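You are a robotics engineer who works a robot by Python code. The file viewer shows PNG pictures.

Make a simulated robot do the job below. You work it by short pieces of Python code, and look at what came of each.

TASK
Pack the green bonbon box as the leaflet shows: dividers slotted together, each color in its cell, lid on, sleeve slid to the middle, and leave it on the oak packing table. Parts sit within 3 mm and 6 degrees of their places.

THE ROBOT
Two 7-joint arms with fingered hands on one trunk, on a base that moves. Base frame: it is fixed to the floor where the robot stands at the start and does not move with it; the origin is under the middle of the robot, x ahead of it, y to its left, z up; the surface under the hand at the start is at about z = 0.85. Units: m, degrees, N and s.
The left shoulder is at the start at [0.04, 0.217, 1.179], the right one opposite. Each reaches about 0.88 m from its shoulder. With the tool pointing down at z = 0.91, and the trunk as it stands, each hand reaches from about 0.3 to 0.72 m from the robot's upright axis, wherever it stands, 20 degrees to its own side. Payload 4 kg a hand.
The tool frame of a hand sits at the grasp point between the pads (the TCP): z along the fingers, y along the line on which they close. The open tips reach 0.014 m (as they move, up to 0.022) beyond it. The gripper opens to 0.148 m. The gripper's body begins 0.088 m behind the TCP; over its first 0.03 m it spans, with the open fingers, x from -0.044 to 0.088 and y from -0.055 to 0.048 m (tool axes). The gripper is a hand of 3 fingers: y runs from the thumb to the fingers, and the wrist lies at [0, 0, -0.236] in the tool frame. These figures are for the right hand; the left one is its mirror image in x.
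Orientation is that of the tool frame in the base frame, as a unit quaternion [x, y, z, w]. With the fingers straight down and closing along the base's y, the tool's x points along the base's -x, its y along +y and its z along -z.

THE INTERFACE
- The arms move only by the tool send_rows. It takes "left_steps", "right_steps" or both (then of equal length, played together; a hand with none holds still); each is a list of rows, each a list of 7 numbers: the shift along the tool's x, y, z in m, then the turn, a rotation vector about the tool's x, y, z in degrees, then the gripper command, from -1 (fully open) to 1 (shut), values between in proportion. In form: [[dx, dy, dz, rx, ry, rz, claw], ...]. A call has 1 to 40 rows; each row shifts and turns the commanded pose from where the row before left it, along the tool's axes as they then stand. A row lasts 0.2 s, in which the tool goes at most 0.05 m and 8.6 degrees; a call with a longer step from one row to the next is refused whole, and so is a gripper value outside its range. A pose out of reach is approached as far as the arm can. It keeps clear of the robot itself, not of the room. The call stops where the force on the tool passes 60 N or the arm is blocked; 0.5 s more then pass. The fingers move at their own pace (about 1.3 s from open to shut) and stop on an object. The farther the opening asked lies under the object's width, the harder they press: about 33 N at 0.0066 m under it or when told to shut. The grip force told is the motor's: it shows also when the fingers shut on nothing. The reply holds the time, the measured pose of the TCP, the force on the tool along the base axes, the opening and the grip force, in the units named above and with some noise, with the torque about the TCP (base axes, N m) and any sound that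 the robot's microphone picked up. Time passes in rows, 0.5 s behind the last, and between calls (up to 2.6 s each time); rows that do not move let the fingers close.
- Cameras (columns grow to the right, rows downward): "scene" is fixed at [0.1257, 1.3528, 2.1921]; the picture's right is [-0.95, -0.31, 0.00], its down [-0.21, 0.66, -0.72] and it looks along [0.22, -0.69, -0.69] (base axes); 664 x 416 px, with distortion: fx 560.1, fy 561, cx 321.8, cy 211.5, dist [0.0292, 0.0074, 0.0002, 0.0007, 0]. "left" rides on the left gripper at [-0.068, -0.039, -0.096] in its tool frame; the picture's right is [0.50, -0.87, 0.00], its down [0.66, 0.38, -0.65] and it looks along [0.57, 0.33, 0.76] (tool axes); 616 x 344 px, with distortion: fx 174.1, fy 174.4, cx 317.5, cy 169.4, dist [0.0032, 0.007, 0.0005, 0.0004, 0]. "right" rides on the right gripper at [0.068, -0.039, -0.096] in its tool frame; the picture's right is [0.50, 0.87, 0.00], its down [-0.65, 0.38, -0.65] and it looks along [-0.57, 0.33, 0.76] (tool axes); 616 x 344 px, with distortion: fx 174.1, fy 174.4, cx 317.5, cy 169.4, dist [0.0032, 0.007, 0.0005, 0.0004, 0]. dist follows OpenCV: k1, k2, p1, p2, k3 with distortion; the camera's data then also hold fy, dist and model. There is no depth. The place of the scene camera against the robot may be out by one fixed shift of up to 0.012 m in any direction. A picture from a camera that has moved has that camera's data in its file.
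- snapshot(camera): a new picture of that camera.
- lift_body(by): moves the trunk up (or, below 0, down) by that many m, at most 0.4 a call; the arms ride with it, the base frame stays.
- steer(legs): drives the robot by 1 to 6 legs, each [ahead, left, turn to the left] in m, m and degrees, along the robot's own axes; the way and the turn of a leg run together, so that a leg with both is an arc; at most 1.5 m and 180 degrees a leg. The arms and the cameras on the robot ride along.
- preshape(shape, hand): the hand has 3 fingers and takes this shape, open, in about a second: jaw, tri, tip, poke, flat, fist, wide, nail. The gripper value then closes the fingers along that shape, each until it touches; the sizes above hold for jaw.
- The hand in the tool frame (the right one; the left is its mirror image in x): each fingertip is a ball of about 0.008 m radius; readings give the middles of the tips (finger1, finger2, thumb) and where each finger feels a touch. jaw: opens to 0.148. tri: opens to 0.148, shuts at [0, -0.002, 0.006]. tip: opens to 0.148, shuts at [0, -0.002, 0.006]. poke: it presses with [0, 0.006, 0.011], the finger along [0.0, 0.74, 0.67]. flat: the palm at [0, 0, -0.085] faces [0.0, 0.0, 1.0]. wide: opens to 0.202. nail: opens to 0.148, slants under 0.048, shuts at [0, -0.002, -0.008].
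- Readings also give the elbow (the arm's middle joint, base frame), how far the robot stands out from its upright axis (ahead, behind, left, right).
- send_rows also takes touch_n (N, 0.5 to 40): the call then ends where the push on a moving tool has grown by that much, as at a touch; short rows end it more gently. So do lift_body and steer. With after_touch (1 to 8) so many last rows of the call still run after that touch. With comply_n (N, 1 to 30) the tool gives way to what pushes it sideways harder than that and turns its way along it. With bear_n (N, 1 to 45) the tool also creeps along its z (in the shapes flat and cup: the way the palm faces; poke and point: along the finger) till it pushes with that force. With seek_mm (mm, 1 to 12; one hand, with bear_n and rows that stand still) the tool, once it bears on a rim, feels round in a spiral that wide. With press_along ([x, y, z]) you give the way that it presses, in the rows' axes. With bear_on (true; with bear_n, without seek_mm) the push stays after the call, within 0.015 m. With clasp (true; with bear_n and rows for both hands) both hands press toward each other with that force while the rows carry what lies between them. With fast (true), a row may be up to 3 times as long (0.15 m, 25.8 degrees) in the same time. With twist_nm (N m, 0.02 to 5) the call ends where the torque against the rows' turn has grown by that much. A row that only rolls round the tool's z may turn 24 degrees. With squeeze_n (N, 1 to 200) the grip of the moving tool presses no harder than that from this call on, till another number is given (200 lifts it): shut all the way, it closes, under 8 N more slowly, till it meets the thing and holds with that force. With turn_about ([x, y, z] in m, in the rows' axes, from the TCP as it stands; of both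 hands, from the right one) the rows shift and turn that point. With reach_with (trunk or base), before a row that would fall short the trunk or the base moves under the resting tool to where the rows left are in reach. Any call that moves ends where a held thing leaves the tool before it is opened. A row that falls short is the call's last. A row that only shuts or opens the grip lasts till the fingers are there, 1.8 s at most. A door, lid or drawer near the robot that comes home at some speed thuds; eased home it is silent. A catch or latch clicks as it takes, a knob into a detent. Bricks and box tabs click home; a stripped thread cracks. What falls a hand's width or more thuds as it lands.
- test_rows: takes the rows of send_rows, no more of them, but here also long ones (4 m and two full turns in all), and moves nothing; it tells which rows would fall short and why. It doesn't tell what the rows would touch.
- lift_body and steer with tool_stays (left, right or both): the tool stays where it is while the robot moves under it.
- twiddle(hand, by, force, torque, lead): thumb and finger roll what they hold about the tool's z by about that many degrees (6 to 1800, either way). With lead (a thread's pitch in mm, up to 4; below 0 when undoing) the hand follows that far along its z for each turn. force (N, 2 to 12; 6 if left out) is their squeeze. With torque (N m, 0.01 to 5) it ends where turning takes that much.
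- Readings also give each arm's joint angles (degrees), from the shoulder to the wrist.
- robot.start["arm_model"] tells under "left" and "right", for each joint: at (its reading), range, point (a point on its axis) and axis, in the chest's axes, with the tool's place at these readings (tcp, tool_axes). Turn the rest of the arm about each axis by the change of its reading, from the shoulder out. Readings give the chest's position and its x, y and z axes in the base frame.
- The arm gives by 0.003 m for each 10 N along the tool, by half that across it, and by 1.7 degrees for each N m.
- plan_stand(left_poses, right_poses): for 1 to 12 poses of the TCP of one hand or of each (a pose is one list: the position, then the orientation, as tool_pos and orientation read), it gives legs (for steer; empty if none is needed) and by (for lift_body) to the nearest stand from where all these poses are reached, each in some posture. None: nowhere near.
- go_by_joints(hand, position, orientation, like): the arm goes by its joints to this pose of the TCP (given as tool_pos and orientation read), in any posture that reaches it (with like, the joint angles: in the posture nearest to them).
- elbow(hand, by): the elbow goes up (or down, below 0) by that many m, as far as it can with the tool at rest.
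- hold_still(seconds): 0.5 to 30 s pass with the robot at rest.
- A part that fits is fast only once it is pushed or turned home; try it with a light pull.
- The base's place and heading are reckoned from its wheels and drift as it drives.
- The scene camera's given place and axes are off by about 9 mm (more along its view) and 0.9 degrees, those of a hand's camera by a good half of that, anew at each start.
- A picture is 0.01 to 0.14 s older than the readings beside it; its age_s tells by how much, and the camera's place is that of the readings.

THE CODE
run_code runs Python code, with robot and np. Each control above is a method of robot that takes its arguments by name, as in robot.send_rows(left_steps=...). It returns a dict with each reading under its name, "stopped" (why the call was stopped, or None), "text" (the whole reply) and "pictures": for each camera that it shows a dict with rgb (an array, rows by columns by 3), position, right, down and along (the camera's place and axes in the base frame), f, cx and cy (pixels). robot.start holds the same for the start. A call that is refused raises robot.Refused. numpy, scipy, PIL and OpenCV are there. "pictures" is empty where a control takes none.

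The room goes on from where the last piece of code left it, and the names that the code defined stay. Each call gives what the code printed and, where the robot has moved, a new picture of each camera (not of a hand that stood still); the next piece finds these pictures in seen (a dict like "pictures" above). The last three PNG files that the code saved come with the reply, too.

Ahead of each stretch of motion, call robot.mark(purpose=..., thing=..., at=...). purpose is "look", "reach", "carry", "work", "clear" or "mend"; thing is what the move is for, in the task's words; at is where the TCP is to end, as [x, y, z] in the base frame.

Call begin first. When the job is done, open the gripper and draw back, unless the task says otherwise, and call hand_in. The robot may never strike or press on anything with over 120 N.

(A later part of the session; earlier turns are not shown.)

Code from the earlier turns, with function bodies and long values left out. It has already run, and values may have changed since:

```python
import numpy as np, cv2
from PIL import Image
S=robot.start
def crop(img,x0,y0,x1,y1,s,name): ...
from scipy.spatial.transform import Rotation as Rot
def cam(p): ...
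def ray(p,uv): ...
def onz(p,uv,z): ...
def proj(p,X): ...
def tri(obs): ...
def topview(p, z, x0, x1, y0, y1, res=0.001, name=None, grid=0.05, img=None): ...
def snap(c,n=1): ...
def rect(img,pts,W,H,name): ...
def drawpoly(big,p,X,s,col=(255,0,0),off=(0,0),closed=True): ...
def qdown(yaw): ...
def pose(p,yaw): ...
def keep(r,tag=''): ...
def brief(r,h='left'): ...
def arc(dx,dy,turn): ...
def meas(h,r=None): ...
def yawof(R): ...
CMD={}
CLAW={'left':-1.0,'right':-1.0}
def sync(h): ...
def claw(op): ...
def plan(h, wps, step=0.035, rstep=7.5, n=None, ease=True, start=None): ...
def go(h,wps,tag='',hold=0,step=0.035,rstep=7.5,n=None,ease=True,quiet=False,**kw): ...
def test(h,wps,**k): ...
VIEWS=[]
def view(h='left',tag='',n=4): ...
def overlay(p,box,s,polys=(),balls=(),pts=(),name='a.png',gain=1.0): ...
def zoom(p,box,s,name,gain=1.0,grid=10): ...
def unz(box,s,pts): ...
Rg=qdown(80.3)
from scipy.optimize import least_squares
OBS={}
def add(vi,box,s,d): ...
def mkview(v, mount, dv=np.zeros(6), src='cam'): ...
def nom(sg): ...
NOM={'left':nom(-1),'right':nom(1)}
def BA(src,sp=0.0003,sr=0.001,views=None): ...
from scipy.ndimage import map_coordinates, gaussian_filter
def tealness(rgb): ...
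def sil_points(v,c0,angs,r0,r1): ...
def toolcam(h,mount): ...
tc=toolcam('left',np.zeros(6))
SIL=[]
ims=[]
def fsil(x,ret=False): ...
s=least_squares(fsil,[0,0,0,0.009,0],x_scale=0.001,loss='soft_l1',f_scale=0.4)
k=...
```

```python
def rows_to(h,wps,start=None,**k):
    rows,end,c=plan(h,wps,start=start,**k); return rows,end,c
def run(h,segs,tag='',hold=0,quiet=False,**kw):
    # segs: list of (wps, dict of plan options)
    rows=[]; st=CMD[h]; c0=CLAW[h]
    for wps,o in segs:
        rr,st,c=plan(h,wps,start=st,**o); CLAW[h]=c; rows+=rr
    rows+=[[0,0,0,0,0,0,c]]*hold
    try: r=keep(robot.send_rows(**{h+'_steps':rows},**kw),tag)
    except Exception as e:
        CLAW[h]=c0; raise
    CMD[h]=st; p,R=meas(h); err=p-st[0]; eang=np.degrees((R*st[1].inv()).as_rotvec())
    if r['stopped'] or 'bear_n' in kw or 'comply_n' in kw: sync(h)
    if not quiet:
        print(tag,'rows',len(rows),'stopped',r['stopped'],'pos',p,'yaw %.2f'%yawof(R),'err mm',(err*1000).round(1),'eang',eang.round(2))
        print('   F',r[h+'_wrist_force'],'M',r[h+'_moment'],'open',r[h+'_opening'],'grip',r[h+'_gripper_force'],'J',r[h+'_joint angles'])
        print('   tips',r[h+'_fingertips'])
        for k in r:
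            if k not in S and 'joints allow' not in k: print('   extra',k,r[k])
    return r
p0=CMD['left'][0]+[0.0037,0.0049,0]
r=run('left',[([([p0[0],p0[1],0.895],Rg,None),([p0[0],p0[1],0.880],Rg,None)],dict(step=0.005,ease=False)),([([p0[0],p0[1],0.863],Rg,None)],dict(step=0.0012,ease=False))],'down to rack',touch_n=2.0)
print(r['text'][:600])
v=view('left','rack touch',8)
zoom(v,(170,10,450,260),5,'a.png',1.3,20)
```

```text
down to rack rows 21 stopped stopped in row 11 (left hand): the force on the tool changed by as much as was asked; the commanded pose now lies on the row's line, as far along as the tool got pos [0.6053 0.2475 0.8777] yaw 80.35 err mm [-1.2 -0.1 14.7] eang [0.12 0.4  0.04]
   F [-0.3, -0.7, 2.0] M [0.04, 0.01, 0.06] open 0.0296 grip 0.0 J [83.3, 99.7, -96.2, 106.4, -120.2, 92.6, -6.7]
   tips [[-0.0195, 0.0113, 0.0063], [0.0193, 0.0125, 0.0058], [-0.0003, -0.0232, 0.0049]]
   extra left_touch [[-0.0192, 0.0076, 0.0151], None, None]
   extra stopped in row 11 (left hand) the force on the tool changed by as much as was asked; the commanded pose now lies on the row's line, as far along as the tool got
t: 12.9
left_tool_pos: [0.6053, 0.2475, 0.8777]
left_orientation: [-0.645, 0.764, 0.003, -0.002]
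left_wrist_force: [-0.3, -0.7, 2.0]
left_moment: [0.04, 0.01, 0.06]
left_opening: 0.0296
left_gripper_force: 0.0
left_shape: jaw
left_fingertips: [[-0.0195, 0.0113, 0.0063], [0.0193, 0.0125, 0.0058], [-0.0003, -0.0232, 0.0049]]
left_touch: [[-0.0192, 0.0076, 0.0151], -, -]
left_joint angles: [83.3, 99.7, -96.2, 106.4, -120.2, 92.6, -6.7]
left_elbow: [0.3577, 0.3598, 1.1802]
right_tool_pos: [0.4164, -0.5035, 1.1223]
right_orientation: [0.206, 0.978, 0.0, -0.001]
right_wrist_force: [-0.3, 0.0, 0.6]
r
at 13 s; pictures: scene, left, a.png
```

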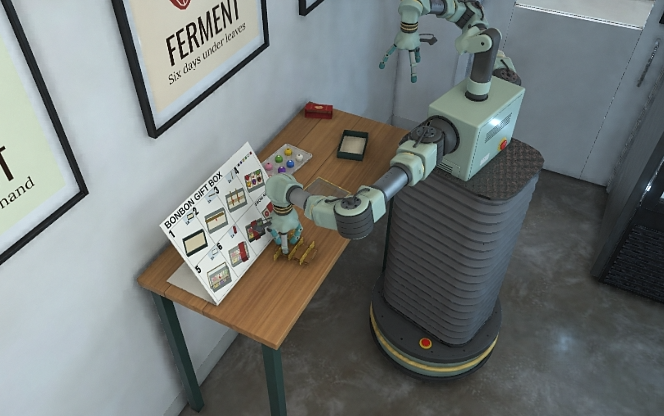

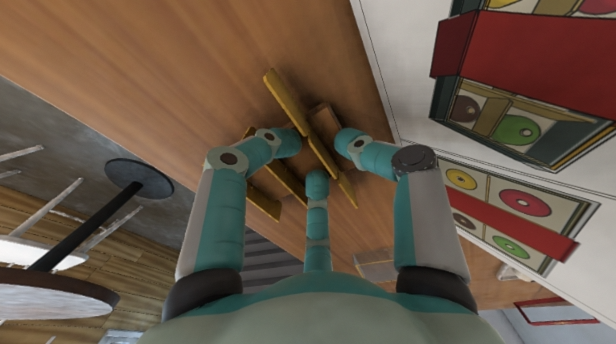

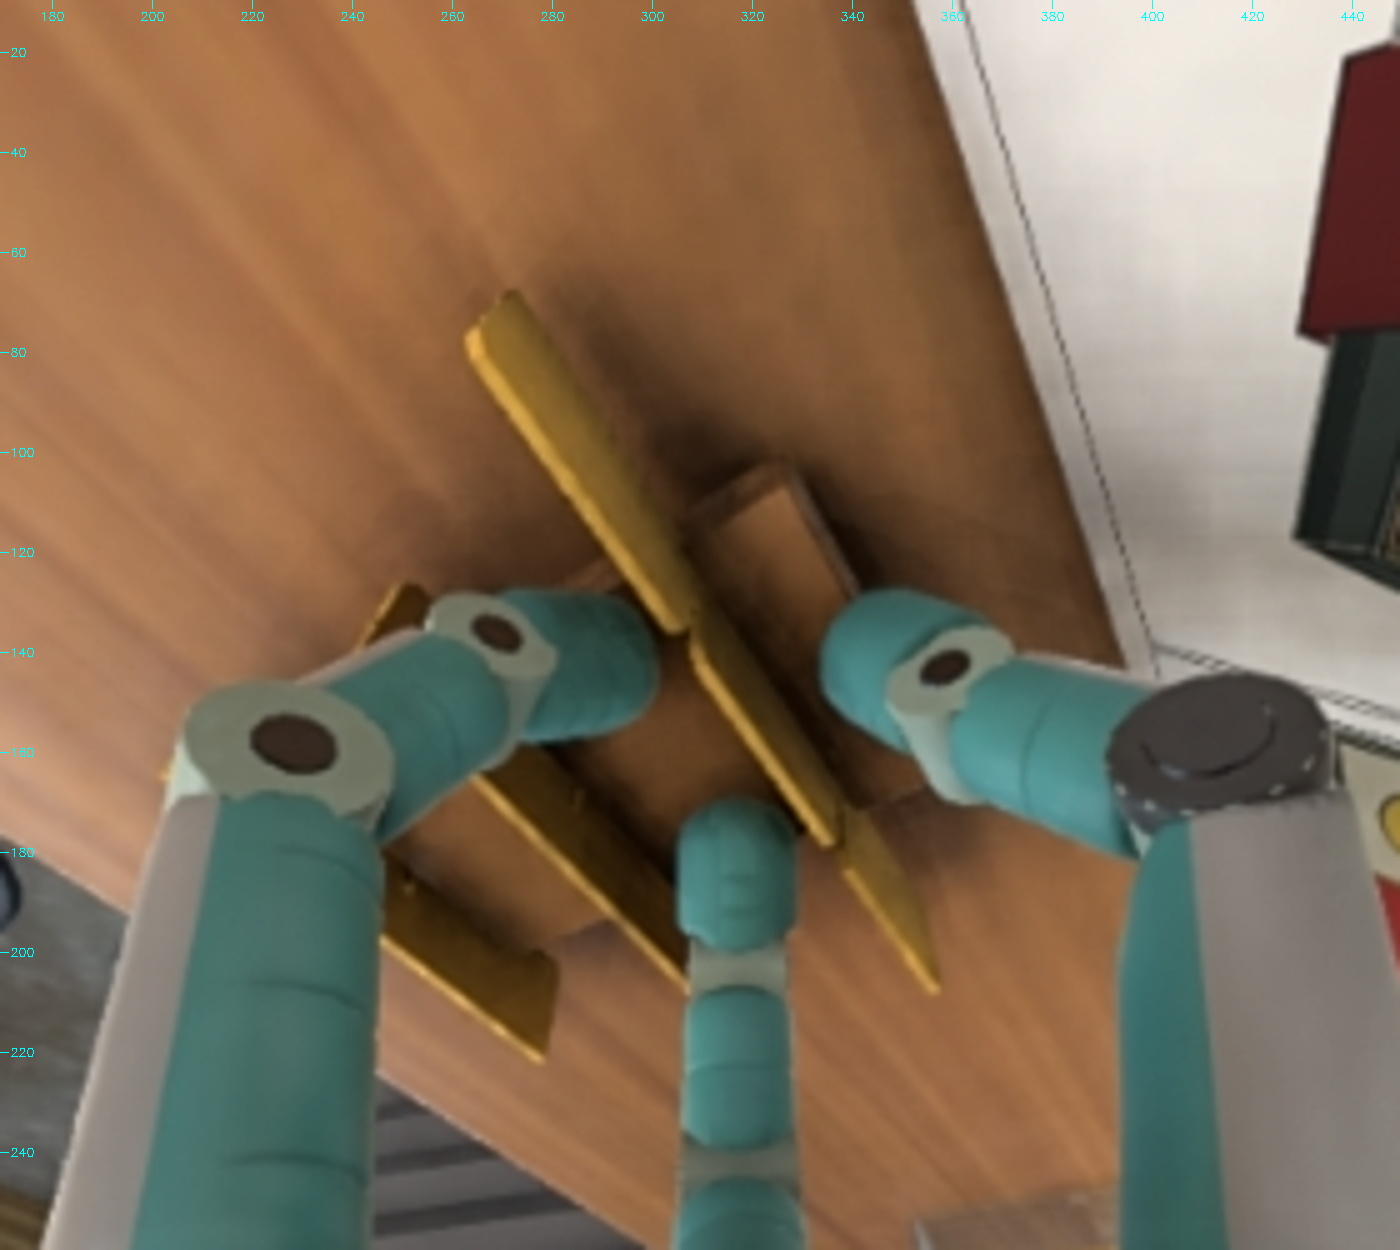

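```python
add(4,(170,10),5,{'slLl':[678,627],'slLr':[696,650],'slRl':[833,841],'slRr':[848,872],'lR':[936,991],'s1R':[542,1060],'rackL':[787,480],'lL':[472,350]})
add(3,(200,35),7,{'lL':[478,142]})
def BA(src,sp=0.0004,sr=0.001,extra=None):
    names=[k for k in OBS if len(OBS[k])>1]; nv=max(max(o) for o in OBS.values())+1
    X0=np.array([tri([(VIEWS[i],uv) for i,uv in OBS[k].items()])[0] for k in names])
    def f(x):
        m=x[:6]; dv=x[6:6+6*nv].reshape(nv,6); X=x[6+6*nv:].reshape(-1,3)
        W=[mkview(v,m,d,src) for v,d in zip(VIEWS,dv)]; res=[]
        for k,Xk in zip(names,X):
            for i,uv in OBS[k].items(): res+=list((proj(W[i],Xk)[0]-uv)/0.3)
        D=dict(zip(names,X))
        res+=[(D['rackL'][2]-0.862)/0.0005,(D['rackR'][2]-0.862)/0.0005]
        tops=[D[k][2] for k in ['s2L','s2R','s1L','s1R','lR','slRl','slLl']]; res+=list((np.array(tops)-np.mean(tops))/0.0003)
        tops=[D[k][2] for k in ['lidFL','lidFR','lidNL','lidNR']]; res+=list((np.array(tops)-np.mean(tops))/0.0002)
        return np.r_[res,m[:3]/0.005,m[3:]/0.007,(dv/np.r_[[sp]*3,[sr]*3]).ravel()]
    s=least_squares(f,np.r_[np.zeros(6+6*nv),X0.ravel()],x_scale=0.001,loss='soft_l1',f_scale=2)
    cov=np.linalg.inv(s.jac.T@s.jac); x=s.x
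    print(src,'cost',s.cost.round(1),'mount mm',(x[:3]*1000).round(2),'deg',np.degrees(x[3:6]).round(2),'sd',(np.sqrt(np.diag(cov))[:3]*1000).round(2),np.degrees(np.sqrt(np.diag(cov))[3:6]).round(2))
    dv=x[6:6+6*nv].reshape(nv,6); print(np.c_[dv[:,:3]*1000,np.degrees(dv[:,3:])].round(2))
    return x[:6],dv,dict(zip(names,x[6+6*nv:].reshape(-1,3)))
MNT={}
for src in ['tool','cam']:
    m,dv,X=BA(src); MNT[src]=m
    w=mkview(VIEWS[4],m,dv[4],src); p,R=VIEWS[4]['tool']; print('cam in tool',R.inv().apply(w['position']-p))
    for k in X: print('  ',k,X[k].round(4),end=';')
    print()
    for k in ['lL','slLl','slLr','slRl','slRr','lR']: print(k,(R.inv().apply(X[k]-p)*1000).round(1))
```

```text
tool cost 49.6 mount mm [-1.1   2.76 -6.99] deg [0.06 0.42 0.2 ] sd [1.63 0.91 1.35] [0.15 0.19 0.18]
[[-0.07 -0.04 -0.05 -0.01  0.01  0.01]
 [ 0.07  0.1   0.43  0.04  0.   -0.03]
 [ 0.06  0.22 -0.3   0.06 -0.04  0.  ]
 [ 0.03 -1.19 -0.14 -0.1  -0.01  0.01]
 [-0.09  0.46  0.13  0.    0.01  0.  ]]
cam in tool [-0.07114449 -0.03912588 -0.10321878]
   s2L [0.5767 0.2956 0.8793];   s2R [0.5623 0.207  0.8792];   s1L [0.5371 0.3021 0.8793];   s1R [0.5229 0.2133 0.8792];   lR [0.5983 0.1803 0.8787];   slRr [0.605  0.22   0.8797];   slRl [0.6058 0.2252 0.879 ];   slLr [0.6122 0.2664 0.8774];   slLl [0.613  0.2709 0.8788];   rackR [0.6239 0.2129 0.8619];   rackL [0.6328 0.2717 0.8621];   s2Rb [0.5629 0.2071 0.8581];   s1Rb [0.5243 0.2131 0.8584];   lidFL [ 0.6446 -0.0078  0.8693];   lidFR [ 0.6143 -0.0978  0.8694];   lidNL [0.5129 0.0365 0.8694];   lidNR [ 0.482  -0.0534  0.8693];   purple [ 0.7577 -0.0986  0.8754];   blue [ 0.7413 -0.1427  0.8753];   white [ 0.7215 -0.1862  0.8758];   boxFR [ 0.6072 -0.3884  0.8813];   slvA [ 0.6904 -0.4813  0.8514];   slvB [ 0.699  -0.5397  0.8879];   slvC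 [ 0.799  -0.4614  0.851 ];   lL [0.6201 0.3097 0.8826];
lL [-63.8  -4.1  -4.8]
slLl [-24.4  -3.7  -1.1]
slLr [-19.8  -3.6   0.3]
slRl [21.9 -4.2 -1.3]
slRr [27.1 -4.3 -2. ]
lR [67.4 -4.3 -1.1]
cam cost 49.9 mount mm [-3.24  3.15 -6.27] deg [ 0.22  0.55 -0.06] sd [1.67 0.91 1.38] [0.14 0.2  0.18]
[[-0.06 -0.09  0.22  0.    0.01  0.03]
 [ 0.02  0.16 -0.03 -0.   -0.   -0.01]
 [ 0.02  0.36 -0.38  0.07 -0.03 -0.05]
 [ 0.23 -0.4   0.83 -0.07  0.01  0.03]
 [-0.21 -0.04 -0.44  0.    0.   -0.  ]]
cam in tool [-0.07123875 -0.03627242 -0.10378533]
   s2L [0.5743 0.2959 0.8792];   s2R [0.5602 0.2073 0.8789];   s1L [0.5348 0.3021 0.8791];   s1R [0.5209 0.2135 0.8788];   lR [0.5962 0.1809 0.8784];   slRr [0.6028 0.2205 0.8795];   slRl [0.6036 0.2258 0.8787];   slLr [0.6098 0.2669 0.8774];   slLl [0.6106 0.2715 0.8787];   rackR [0.6218 0.2135 0.8618];   rackL [0.6304 0.2725 0.8621];   s2Rb [0.5609 0.2075 0.8577];   s1Rb [0.5224 0.2134 0.8578];   lidFL [ 0.6434 -0.0068  0.8681];   lidFR [ 0.6135 -0.0967  0.8682];   lidNL [0.5117 0.0369 0.8682];   lidNR [ 0.4816 -0.0527  0.8681];   purple [ 0.7565 -0.0968  0.8748];   blue [ 0.7403 -0.1407  0.8746];   white [ 0.7207 -0.1841  0.875 ];   boxFR [ 0.6076 -0.3858  0.8793];   slvA [ 0.6906 -0.4702  0.852 ];   slvB [ 0.6991 -0.526   0.8881];   slvC [ 0.7977 -0.4507  0.8518];   lL [0.6165 0.3104 0.8799];
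lL [-63.9  -0.5  -2.2]
slLl [-24.6  -1.2  -1. ]
slLr [-19.9  -1.2   0.3]
slRl [21.7 -1.9 -1.1]
slRr [27.  -2.1 -1.8]
lR [67.2 -2.2 -0.8]
at 13 s; pictures: none, as the robot has not moved
```

```python
p,R=CMD['left']
pc=p+np.array([0.0006,0,0.0017])
r=run('left',[([(pc,R,claw(0.024))],dict(n=1)),([(pc,R,1.0)],dict(n=4,ease=False))],'close long',hold=3,squeeze_n=12)
v=view('left','closed long',8)
zoom(v,(200,50,420,240),6,'a.png',1.3,20)
```

```text
close long rows 8 stopped None pos [0.6054 0.249  0.8798] yaw 80.35 err mm [-0.5  1.5  0.4] eang [-0.  0.  0.]
   F [0.1, 0.0, -0.7] M [0.0, -0.02, -0.02] open 0.014 grip 11.9 J [83.3, 99.8, -96.0, 106.4, -120.2, 92.9, -6.8]
   tips [[-0.0063, 0.0044, 0.002], [0.0064, 0.0038, 0.0011], [0.0003, -0.01, 0.0024]]
   extra left_mean force [0.11, 0.0, 0.05]
   extra left_touch [[-0.0026, 0.0014, 0.0024], None, [0.0, -0.0039, 0.0025]]
   extra right_mean force [0.02, 0.12, 0.02]
at 16 s; pictures: scene, left, a.png
```

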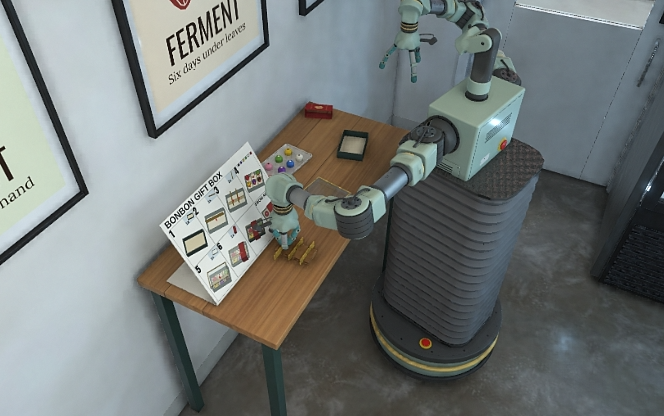

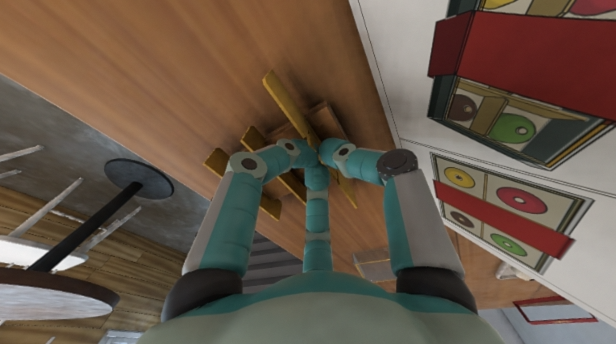

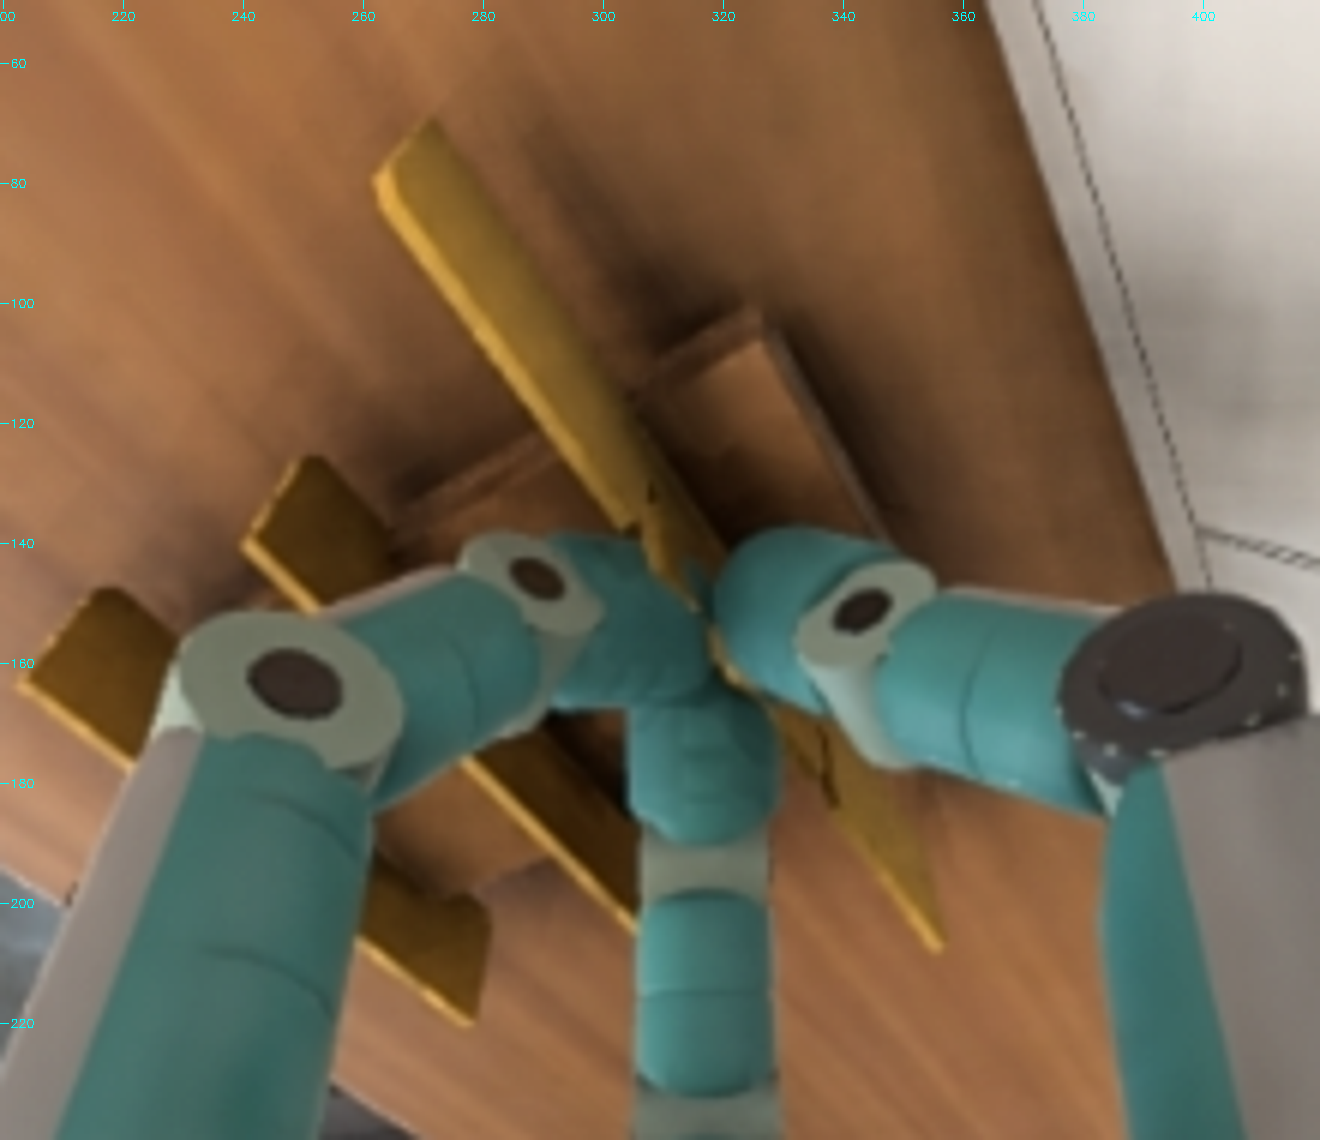

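```python
FEAT={'lum':lambda f:f@[0.3,0.59,0.11],'yel':lambda f:f[...,1]-f[...,2],'red':lambda f:f[...,0]-f[...,1],'R':lambda f:f[...,0],'B':lambda f:f[...,2],'hue':lambda f:(f[...,1]-f[...,2])/(f[...,0]+10)*100}
def featimg(v,feat):
    cch=v.setdefault('_f',{})
    if feat not in cch:
        f=v['rgb'].astype(float)
        cch[feat]=[f[...,i] for i in range(3)] if feat=='rgb' else [FEAT[feat](f)]
    return cch[feat]
def edge_meas(w,v,P0,P1,t0=0.08,t1=0.92,rng=2.0,feat='rgb',pol=0,ref=None,thr=2.0,sp=2.0):
    # pol: +1 if the feature is higher on the side where the 3D point ref lies
    P0=np.array(P0);P1=np.array(P1)
    a=proj(w,[P0+(P1-P0)*t0,P0+(P1-P0)*t1]); n=int(np.clip(np.linalg.norm(a[1]-a[0])/sp,3,60))
    ts=np.linspace(t0,t1,n); uv=proj(w,P0+np.outer(ts,P1-P0)); uv2=proj(w,P0+np.outer(ts+1e-3,P1-P0))
    tg=uv2-uv; tg/=np.linalg.norm(tg,axis=1)[:,None]+1e-12; nr=np.c_[-tg[:,1],tg[:,0]]
    if ref is not None:
        dd=proj(w,P0+np.outer(ts,P1-P0)+np.array(ref)*1e-3)-uv
        nr*=np.sign((dd*nr).sum(1))[:,None]
    ss=np.arange(-rng-1,rng+1.01,0.1); F=featimg(v,feat); H,W=F[0].shape; out=[]
    mask=v.get('mask')
    G=0
    pts=uv[:,None,None,:]+ss[None,:,None,None]*nr[:,None,None,:]+np.array([-0.8,0,0.8])[None,None,:,None]*tg[:,None,None,:]
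    gs=[np.gradient(gaussian_filter(map_coordinates(f,[pts[...,1],pts[...,0]],order=3,mode='nearest').mean(2),(0,3)),axis=1)*10 for f in F]
    g=np.sqrt(sum(x*x for x in gs)) if pol==0 else gs[0]*pol
    for i in range(n):
        if not(2<uv[i,0]<W-3 and 2<uv[i,1]<H-3): continue
        if mask is not None and mask[int(round(uv[i,1])),int(round(uv[i,0]))]: continue
        gi=g[i,10:-10]; j=np.argmax(gi)
        if j==0 or j==len(gi)-1 or gi[j]<thr: continue
        off=0.5*(gi[j-1]-gi[j+1])/(gi[j-1]-2*gi[j]+gi[j+1]-1e-12)
        out.append((ts[i],*(uv[i]+nr[i]*(ss[j+10]+0.1*off)),*nr[i]))
    return np.array(out).reshape(-1,5)
class Fit:
    # par: name -> (value, prior sd or None (free) or 0 (fixed)); views: key -> function(par) giving the posed view
    def __init__(s,par):
        s.p={k:float(v[0]) for k,v in par.items()}; s.p0=dict(s.p); s.sd={k:v[1] for k,v in par.items()}
        s.views={}; s.edges=[]; s.points=[]; s.extra=[]
    def measure(s,scale=1.0):
        W={k:f(s.p) for k,(v,f) in s.views.items()}; s.M=[]
        for vk,fn,o in s.edges:
            e=fn(s.p); o=dict(o); o['rng']=o.get('rng',1.5)*scale; o.pop('sd',None)
            if len(e)>2: o['ref']=e[2]
            s.M.append(edge_meas(W[vk],s.views[vk][0],e[0],e[1],**o))
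    def res(s,p,split=False):
        W={k:f(p) for k,(v,f) in s.views.items()}; R=[]
        for (vk,fn,o),M in zip(s.edges,s.M):
            if len(M)==0: R.append(np.zeros(0)); continue
            e=fn(p); uv=proj(W[vk],e[0]+np.outer(M[:,0],e[1]-e[0]))
            d=((uv-M[:,1:3])*M[:,3:5]).sum(1)
            R.append(d if split else d/(o.get('sd',0.15)*np.sqrt(max(len(M),4)/2.0)))
        for vk,fn,uv,sd in s.points: R.append((proj(W[vk],fn(p))[0]-uv)/(1 if split else sd))
        if split: return R
        for fn in s.extra: R.append(np.atleast_1d(fn(p)))
        R.append(np.array([(p[k]-s.p0[k])/s.sd[k] for k in s.free if s.sd[k]]))
        return np.concatenate(R)
    def solve(s,scales=(2,1.3,1,1),show=True,only=None):
        s.free=[k for k in s.p if s.sd[k]!=0]
        for sc in scales:
            s.measure(sc)
            def f(x): p=dict(s.p); p.update(zip(s.free,x)); return s.res(p)
            r=least_squares(f,[s.p[k] for k in s.free],loss='soft_l1',f_scale=0.7,max_nfev=25,diff_step=None,x_scale=1.0)
            s.p.update(zip(s.free,r.x))
        s.err=dict(zip(s.free,np.sqrt(np.diag(np.linalg.pinv(r.jac.T@r.jac))))); s.cost=r.cost
        if show:
            print('cost %.1f'%r.cost,'  '.join('%s=%.2f(%.2f)'%(k,s.p[k],s.err[k]) for k in s.free if only is None or only(k)))
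        return s
    def report(s):
        R=s.res(s.p,True)
        print(' '.join('[%d:%s n%d %.2f/%.2f]'%(i,s.edges[i][0],len(r),np.median(r),np.std(r)) for i,r in enumerate(R[:len(s.edges)]) if len(r)))
        if s.points: print('points',[np.round(r,1).tolist() for r in R[len(s.edges):]])
    def draw(s,vk,box,sc,name,gain=1.3,polys=()):
        v,f=s.views[vk]; w=f(s.p); w['rgb']=v['rgb']
        big=overlay(w,box,sc,polys=[([e[0],e[1]],(0,255,255)) for e in [fn(s.p) for k,fn,o in s.edges if k==vk]]+list(polys),pts=[fn(s.p) for k,fn,uv,sd in s.points if k==vk],name=None,gain=gain)
        for (k,fn,o),M in zip(s.edges,s.M):
            if k==vk:
                for m in M: cv2.circle(big,tuple(np.int32(np.round((m[1:3]+.5-box[:2])*sc-.5))),1,(255,0,0),-1)
        if name: Image.fromarray(big).save(name)
        return big
zoom(VIEWS[5],(250,60,370,215),9,'a.png',1.4,10)
zoom(VIEWS[4],(250,60,370,215),9,'b.png',1.4,10)
```

```text
at 16 s; pictures: a.png, b.png
```

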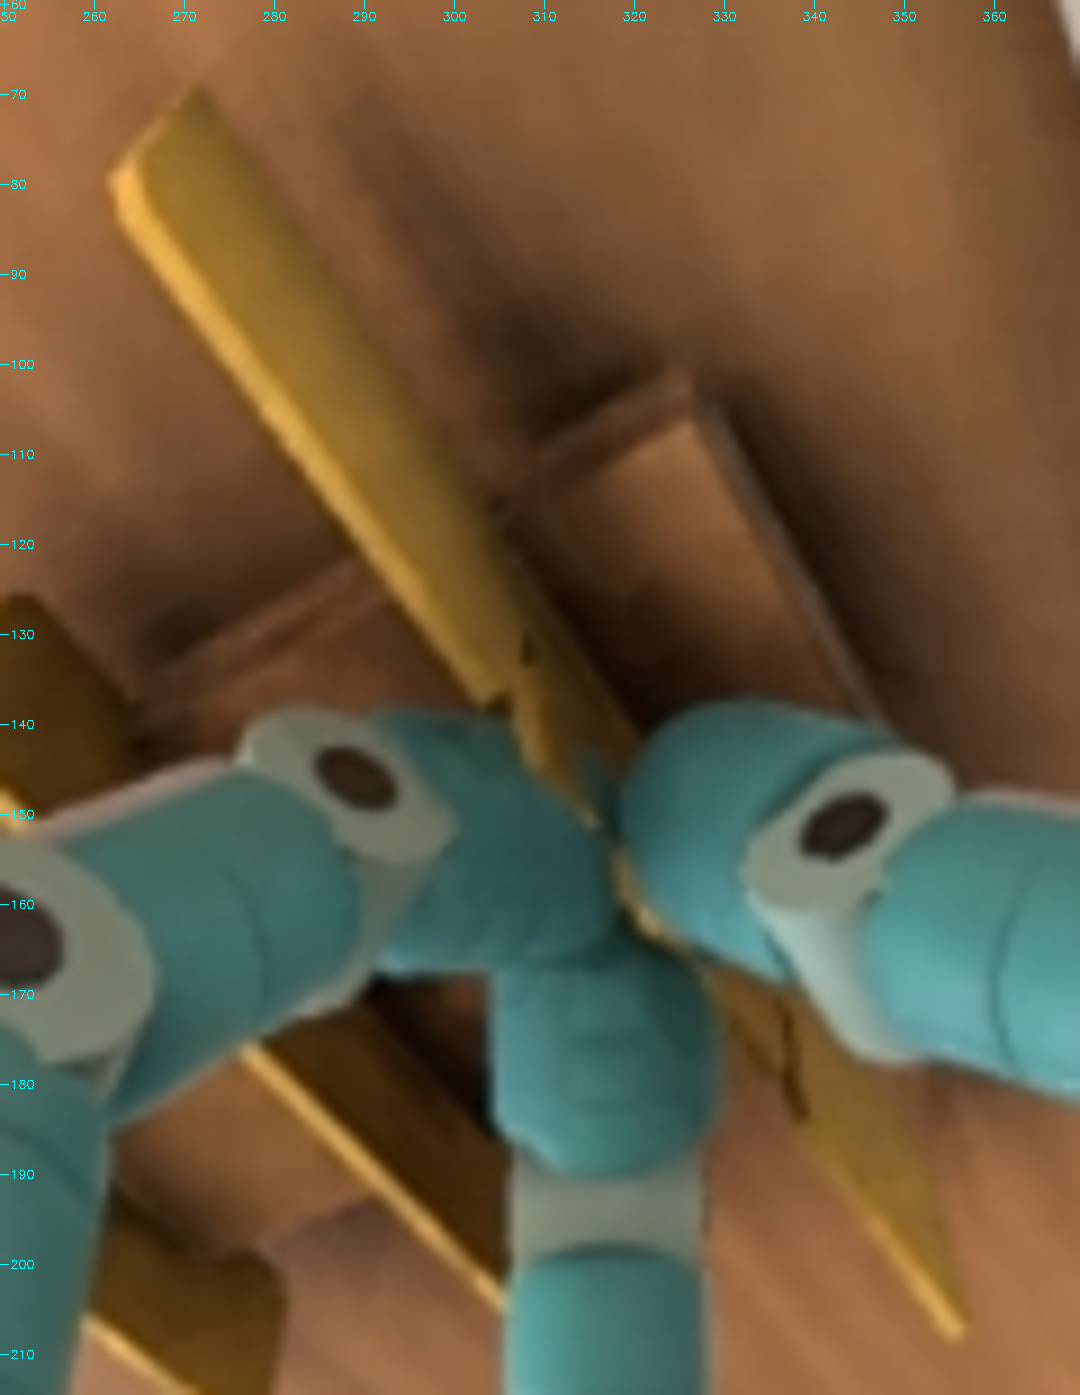

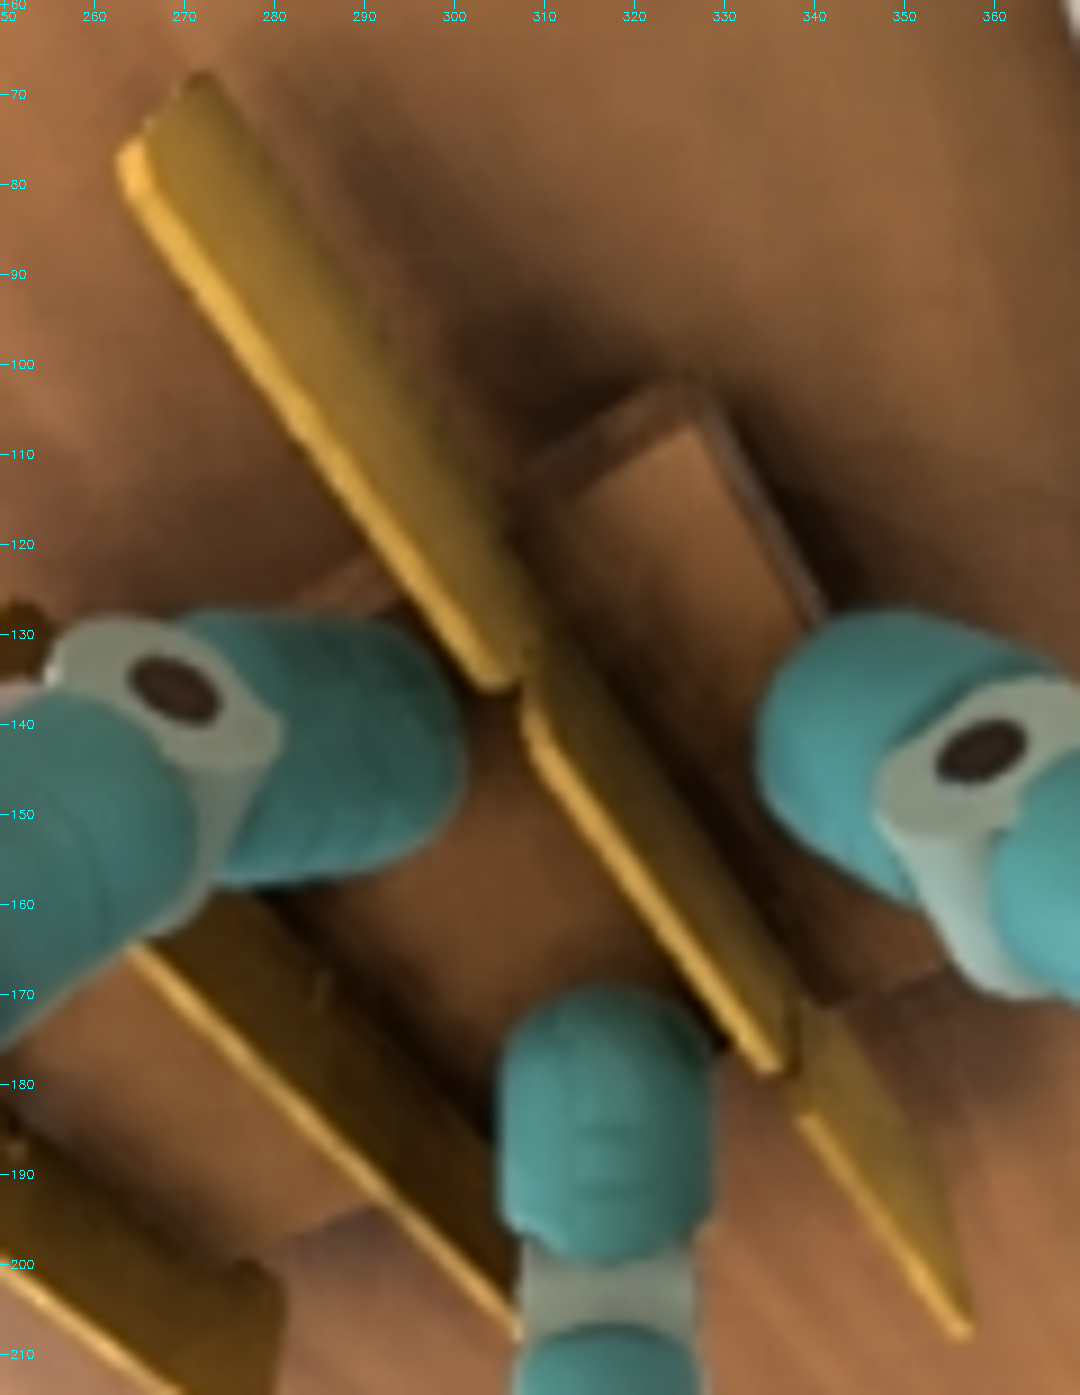

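```python
def obj(p,n):
    R=qdown(p[n+'yaw'])*Rot.from_euler('xy',[p[n+'rx'],p[n+'ry']],degrees=True)
    return np.array([p[n+'x'],p[n+'y'],p[n+'z']])*1e-3,R.as_matrix()
def inhand(p,n):
    return np.array([p[n+'x'],p[n+'y'],p[n+'z']])*1e-3,Rot.from_euler('zxy',[p[n+'yaw'],p[n+'rx'],p[n+'ry']],degrees=True).as_matrix()
_c={}
def T(fr,*pts):
    o,R=fr; return [o+R@(np.array(q,float)*1e-3) for q in pts]
def E(frf,f,ref=None):
    def g(p):
        fr=frf(p); a,b=f(p); e=T(fr,a,b)
        return e+[fr[1]@np.array(ref,float)] if ref is not None else e
    return g
def PT(frf,f): return lambda p:T(frf(p),f(p))[0]
def getm(p): return np.r_[np.array([p['mx'],p['my'],p['mz']])*1e-3,np.radians([p['ma'],p['mb'],p['mc']])]
def getdv(p,k): return np.r_[np.array([p['v%s%s'%(k,a)] for a in 'xyz'])*1e-3,np.radians([p['v%s%s'%(k,a)] for a in 'abc'])]
def mpar(m,sp,sr): return {**{'m'+a:(m[i]*1000,sp) for i,a in enumerate('xyz')},**{'m'+a:(np.degrees(m[3+i]),sr) for i,a in enumerate('abc')}}
def vpar(k,sp=0.5,sr=0.08): return {**{'v%s%s'%(k,a):(0,sp) for a in 'xyz'},**{'v%s%s'%(k,a):(0,sr) for a in 'abc'}}
def opar(n,x,y,z,yaw,rx=(0,0),ry=(0,0)):
    w=lambda a:a if isinstance(a,tuple) else (a,None)
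    return {n+'x':w(x),n+'y':w(y),n+'z':w(z),n+'yaw':w(yaw),n+'rx':w(rx),n+'ry':w(ry)}
def addview(F,k,src='tool'): F.views[k]=(VIEWS[k],lambda p,k=k:mkview(VIEWS[k],getm(p),getdv(p,k),src))
def handmask(v):
    f=v['rgb'].astype(float); m=(tealness(v['rgb'])>8)&(f[...,1]>55)
    return cv2.dilate(m.astype(np.uint8),np.ones((7,7),np.uint8))>0
for v in VIEWS: v['mask']=handmask(v)
par={**mpar(MNT['tool'],0,0),**opar('l',609,246,879,80.3,(0,4)),**opar('a',530,257.7,879.2,80.8,(0,4)),**opar('b',569.5,251.3,879.2,80.8,(0,4)),
     'L':(134,None),'Ls':(90,None),'H':(24,None),'t':(2,0.5),'pitch':(46,None)}
for k in (1,2,3,4): par.update(vpar(k))
F=Fit(par)
for k in (1,2,3,4): addview(F,k)
fl=lambda p:obj(p,'l'); fa=lambda p:obj(p,'a'); fb=lambda p:obj(p,'b')
def long_edges(F,k,fr,segs=(0,1,2),bottom=((0.02,0.27),),ends=(1,),rng=1.3):
    S3=[lambda p:(-p['L']/2+4,-p['pitch']/2-4),lambda p:(-p['pitch']/2+4,p['pitch']/2-4),lambda p:(p['pitch']/2+4,p['L']/2-4)]
    for i in segs:
        sg=S3[i]
        F.edges.append((k,E(fr,lambda p,sg=sg:((sg(p)[0],p['t']/2,0),(sg(p)[1],p['t']/2,0)),(0,-1,0)),dict(feat='lum',pol=1,rng=rng)))
        F.edges.append((k,E(fr,lambda p,sg=sg:((sg(p)[0],-p['t']/2,0),(sg(p)[1],-p['t']/2,0)),(0,1,0)),dict(feat='lum',pol=1,rng=rng,thr=5)))
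    for a,b in bottom:
        F.edges.append((k,E(fr,lambda p:((-p['L']/2,-p['t']/2,p['H']),(p['L']/2,-p['t']/2,p['H'])),(0,1,0)),dict(feat='hue',pol=1,t0=a,t1=b,rng=rng*1.3,thr=1,sd=0.4)))
    for sg in ends:
        F.edges.append((k,E(fr,lambda p,sg=sg:((sg*p['L']/2,-p['t']/2,3),(sg*p['L']/2,-p['t']/2,p['H']-3)),(-sg,0,0)),dict(feat='hue',pol=1,rng=rng*1.3,thr=1,sd=0.4)))
def short_edges(F,k,fr,top=((0.03,0.97),),bottom=((0.04,0.15),(0.87,0.96)),ends=(1,-1),rng=1.3):
    for a,b in top:
        F.edges.append((k,E(fr,lambda p:((-p['Ls']/2,p['t']/2,0),(p['Ls']/2,p['t']/2,0)),(0,-1,0)),dict(feat='lum',pol=1,t0=a,t1=b,rng=rng)))
        F.edges.append((k,E(fr,lambda p:((-p['Ls']/2,-p['t']/2,0),(p['Ls']/2,-p['t']/2,0)),(0,1,0)),dict(feat='lum',pol=1,t0=a,t1=b,rng=rng)))
    for a,b in bottom:
        F.edges.append((k,E(fr,lambda p:((-p['Ls']/2,-p['t']/2,p['H']),(p['Ls']/2,-p['t']/2,p['H'])),(0,1,0)),dict(feat='B',pol=-1,t0=a,t1=b,rng=rng*1.3,sd=0.25)))
    for sg in ends:
        F.edges.append((k,E(fr,lambda p,sg=sg:((sg*p['Ls']/2,-p['t']/2,2),(sg*p['Ls']/2,-p['t']/2,p['H']-3)),(-sg,0,0)),dict(feat='B',pol=-1,rng=rng*1.3,sd=0.25)))
long_edges(F,1,fl,bottom=((0.03,0.25),(0.8,0.95))); long_edges(F,2,fl,segs=(1,2),bottom=(),ends=()); long_edges(F,3,fl,segs=(0,1),ends=(1,-1)); long_edges(F,4,fl,ends=(1,-1))
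for fr in (fa,fb):
    short_edges(F,1,fr,bottom=((0.04,0.15),),ends=(-1,)); short_edges(F,2,fr,bottom=((0.04,0.15),))
short_edges(F,3,fa,top=((0.02,0.1),(0.6,0.97)),bottom=((0.04,0.12),)); short_edges(F,3,fb,top=((0.02,0.15),(0.57,0.9)),bottom=((0.04,0.14),),ends=(-1,))
short_edges(F,4,fa,top=((0.55,0.97),),bottom=(),ends=(1,)); short_edges(F,4,fb,top=((0.42,0.9),),bottom=(),ends=())
for k,(a,b) in {1:(1,1),2:(0,1),3:(1,0),4:(1,1)}.items():
    if a: F.points.append((k,PT(fl,lambda p:(-p['pitch']/2,0,0)),(OBS['slLl'][k]+OBS['slLr'][k])/2,0.6))
    if b: F.points.append((k,PT(fl,lambda p:(p['pitch']/2,0,0)),(OBS['slRl'][k]+OBS['slRr'][k])/2,0.6))
F.solve(only=lambda k:k[0]!='v'); F.report()
F.draw(1,(0,0,180,135),7,'a.png'); F.draw(3,(200,35,370,205),7,'b.png'); F.draw(4,(230,60,370,230),7,'c.png'); FD=F
```

```text
cost 44.0 lx=608.58(0.40)  ly=244.86(0.59)  lz=878.63(0.79)  lyaw=80.88(0.06)  lrx=-0.43(0.48)  ax=530.11(0.62)  ay=257.18(0.55)  az=879.61(0.80)  ayaw=80.75(0.11)  arx=-1.61(0.93)  bx=569.53(0.51)  by=250.89(0.54)  bz=879.64(0.81)  byaw=80.88(0.10)  brx=-1.13(0.67)  L=133.74(0.83)  Ls=89.69(0.40)  H=24.52(0.60)  t=2.14(0.04)  pitch=46.35(0.79)
[0:1 n20 -0.07/0.07] [1:1 n19 -0.12/0.08] [2:1 n20 -0.01/0.07] [3:1 n20 -0.01/0.06] [4:1 n16 0.04/0.06] [5:1 n16 0.02/0.03] [6:1 n19 0.02/0.31] [7:1 n9 0.07/0.65] [8:1 n4 0.81/0.31] [9:2 n24 -0.03/0.05] [10:2 n24 0.02/0.03] [11:2 n16 0.02/0.05] [12:2 n17 -0.03/0.04] [13:3 n24 -0.09/0.07] [14:3 n24 -0.08/0.04] [15:3 n17 -0.09/0.09] [16:3 n17 0.02/0.07] [17:3 n24 -0.04/0.23] [18:3 n4 -0.47/0.57] [19:3 n3 -0.18/0.47] [20:4 n25 -0.06/0.07] [21:4 n25 -0.12/0.08] [22:4 n17 0.03/0.07] [23:4 n17 0.01/0.05] [24:4 n11 -0.08/0.09] [25:4 n11 -0.10/0.05] [26:4 n25 0.02/0.37] [27:4 n6 0.27/0.07] [28:4 n4 -0.13/0.30] [29:1 n37 0.19/0.09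] [30:1 n37 0.21/0.10] [31:1 n2 -0.00/0.19] [32:1 n6 0.07/0.15] [33:2 n52 0.06/0.07] [34:2 n52 0.04/0.05] [35:2 n6 0.08/0.05] [36:2 n3 -0.05/0.04] [37:2 n5 -0.04/0.06] [38:1 n43 0.06/0.06] [39:1 n44 0.15/0.06] [40:1 n4 -0.42/0.52] [41:1 n7 0.06/0.21] [42:2 n58 0.10/0.08] [43:2 n58 -0.00/0.03] [44:2 n7 0.10/0.04] [45:2 n3 0.12/0.07] [46:2 n5 0.05/0.07] [47:3 n4 0.03/0.15] [48:3 n4 -0.03/0.11] [49:3 n13 0.14/0.03] [50:3 n13 0.09/0.05] [51:3 n4 -0.03/0.04] [52:3 n5 -0.01/0.10] [53:3 n5 -0.06/0.10] [54:3 n8 -0.03/0.08] [55:3 n8 -0.03/0.04] [56:3 n12 0.04/0.06] [57:3 n10 0.02/0.06] [58:3 n5 -0.04/0.06] [59:3 n4 0.04/0.16] [60:4 n16 0.08/0.05] [61:4 n16 0.10/0.04] [62:4 n6 -0.07/0.09] [63:4 n20 0.04/0.09] [64:4 n20 0.09/0.07]
points [[-0.1, 0.1], [0.6, 0.2], [0.4, 0.9], [0.5, 1.4], [-0.3, 1.5], [-0.7, -0.0]]
at 16 s; pictures: a.png, b.png, c.png
```

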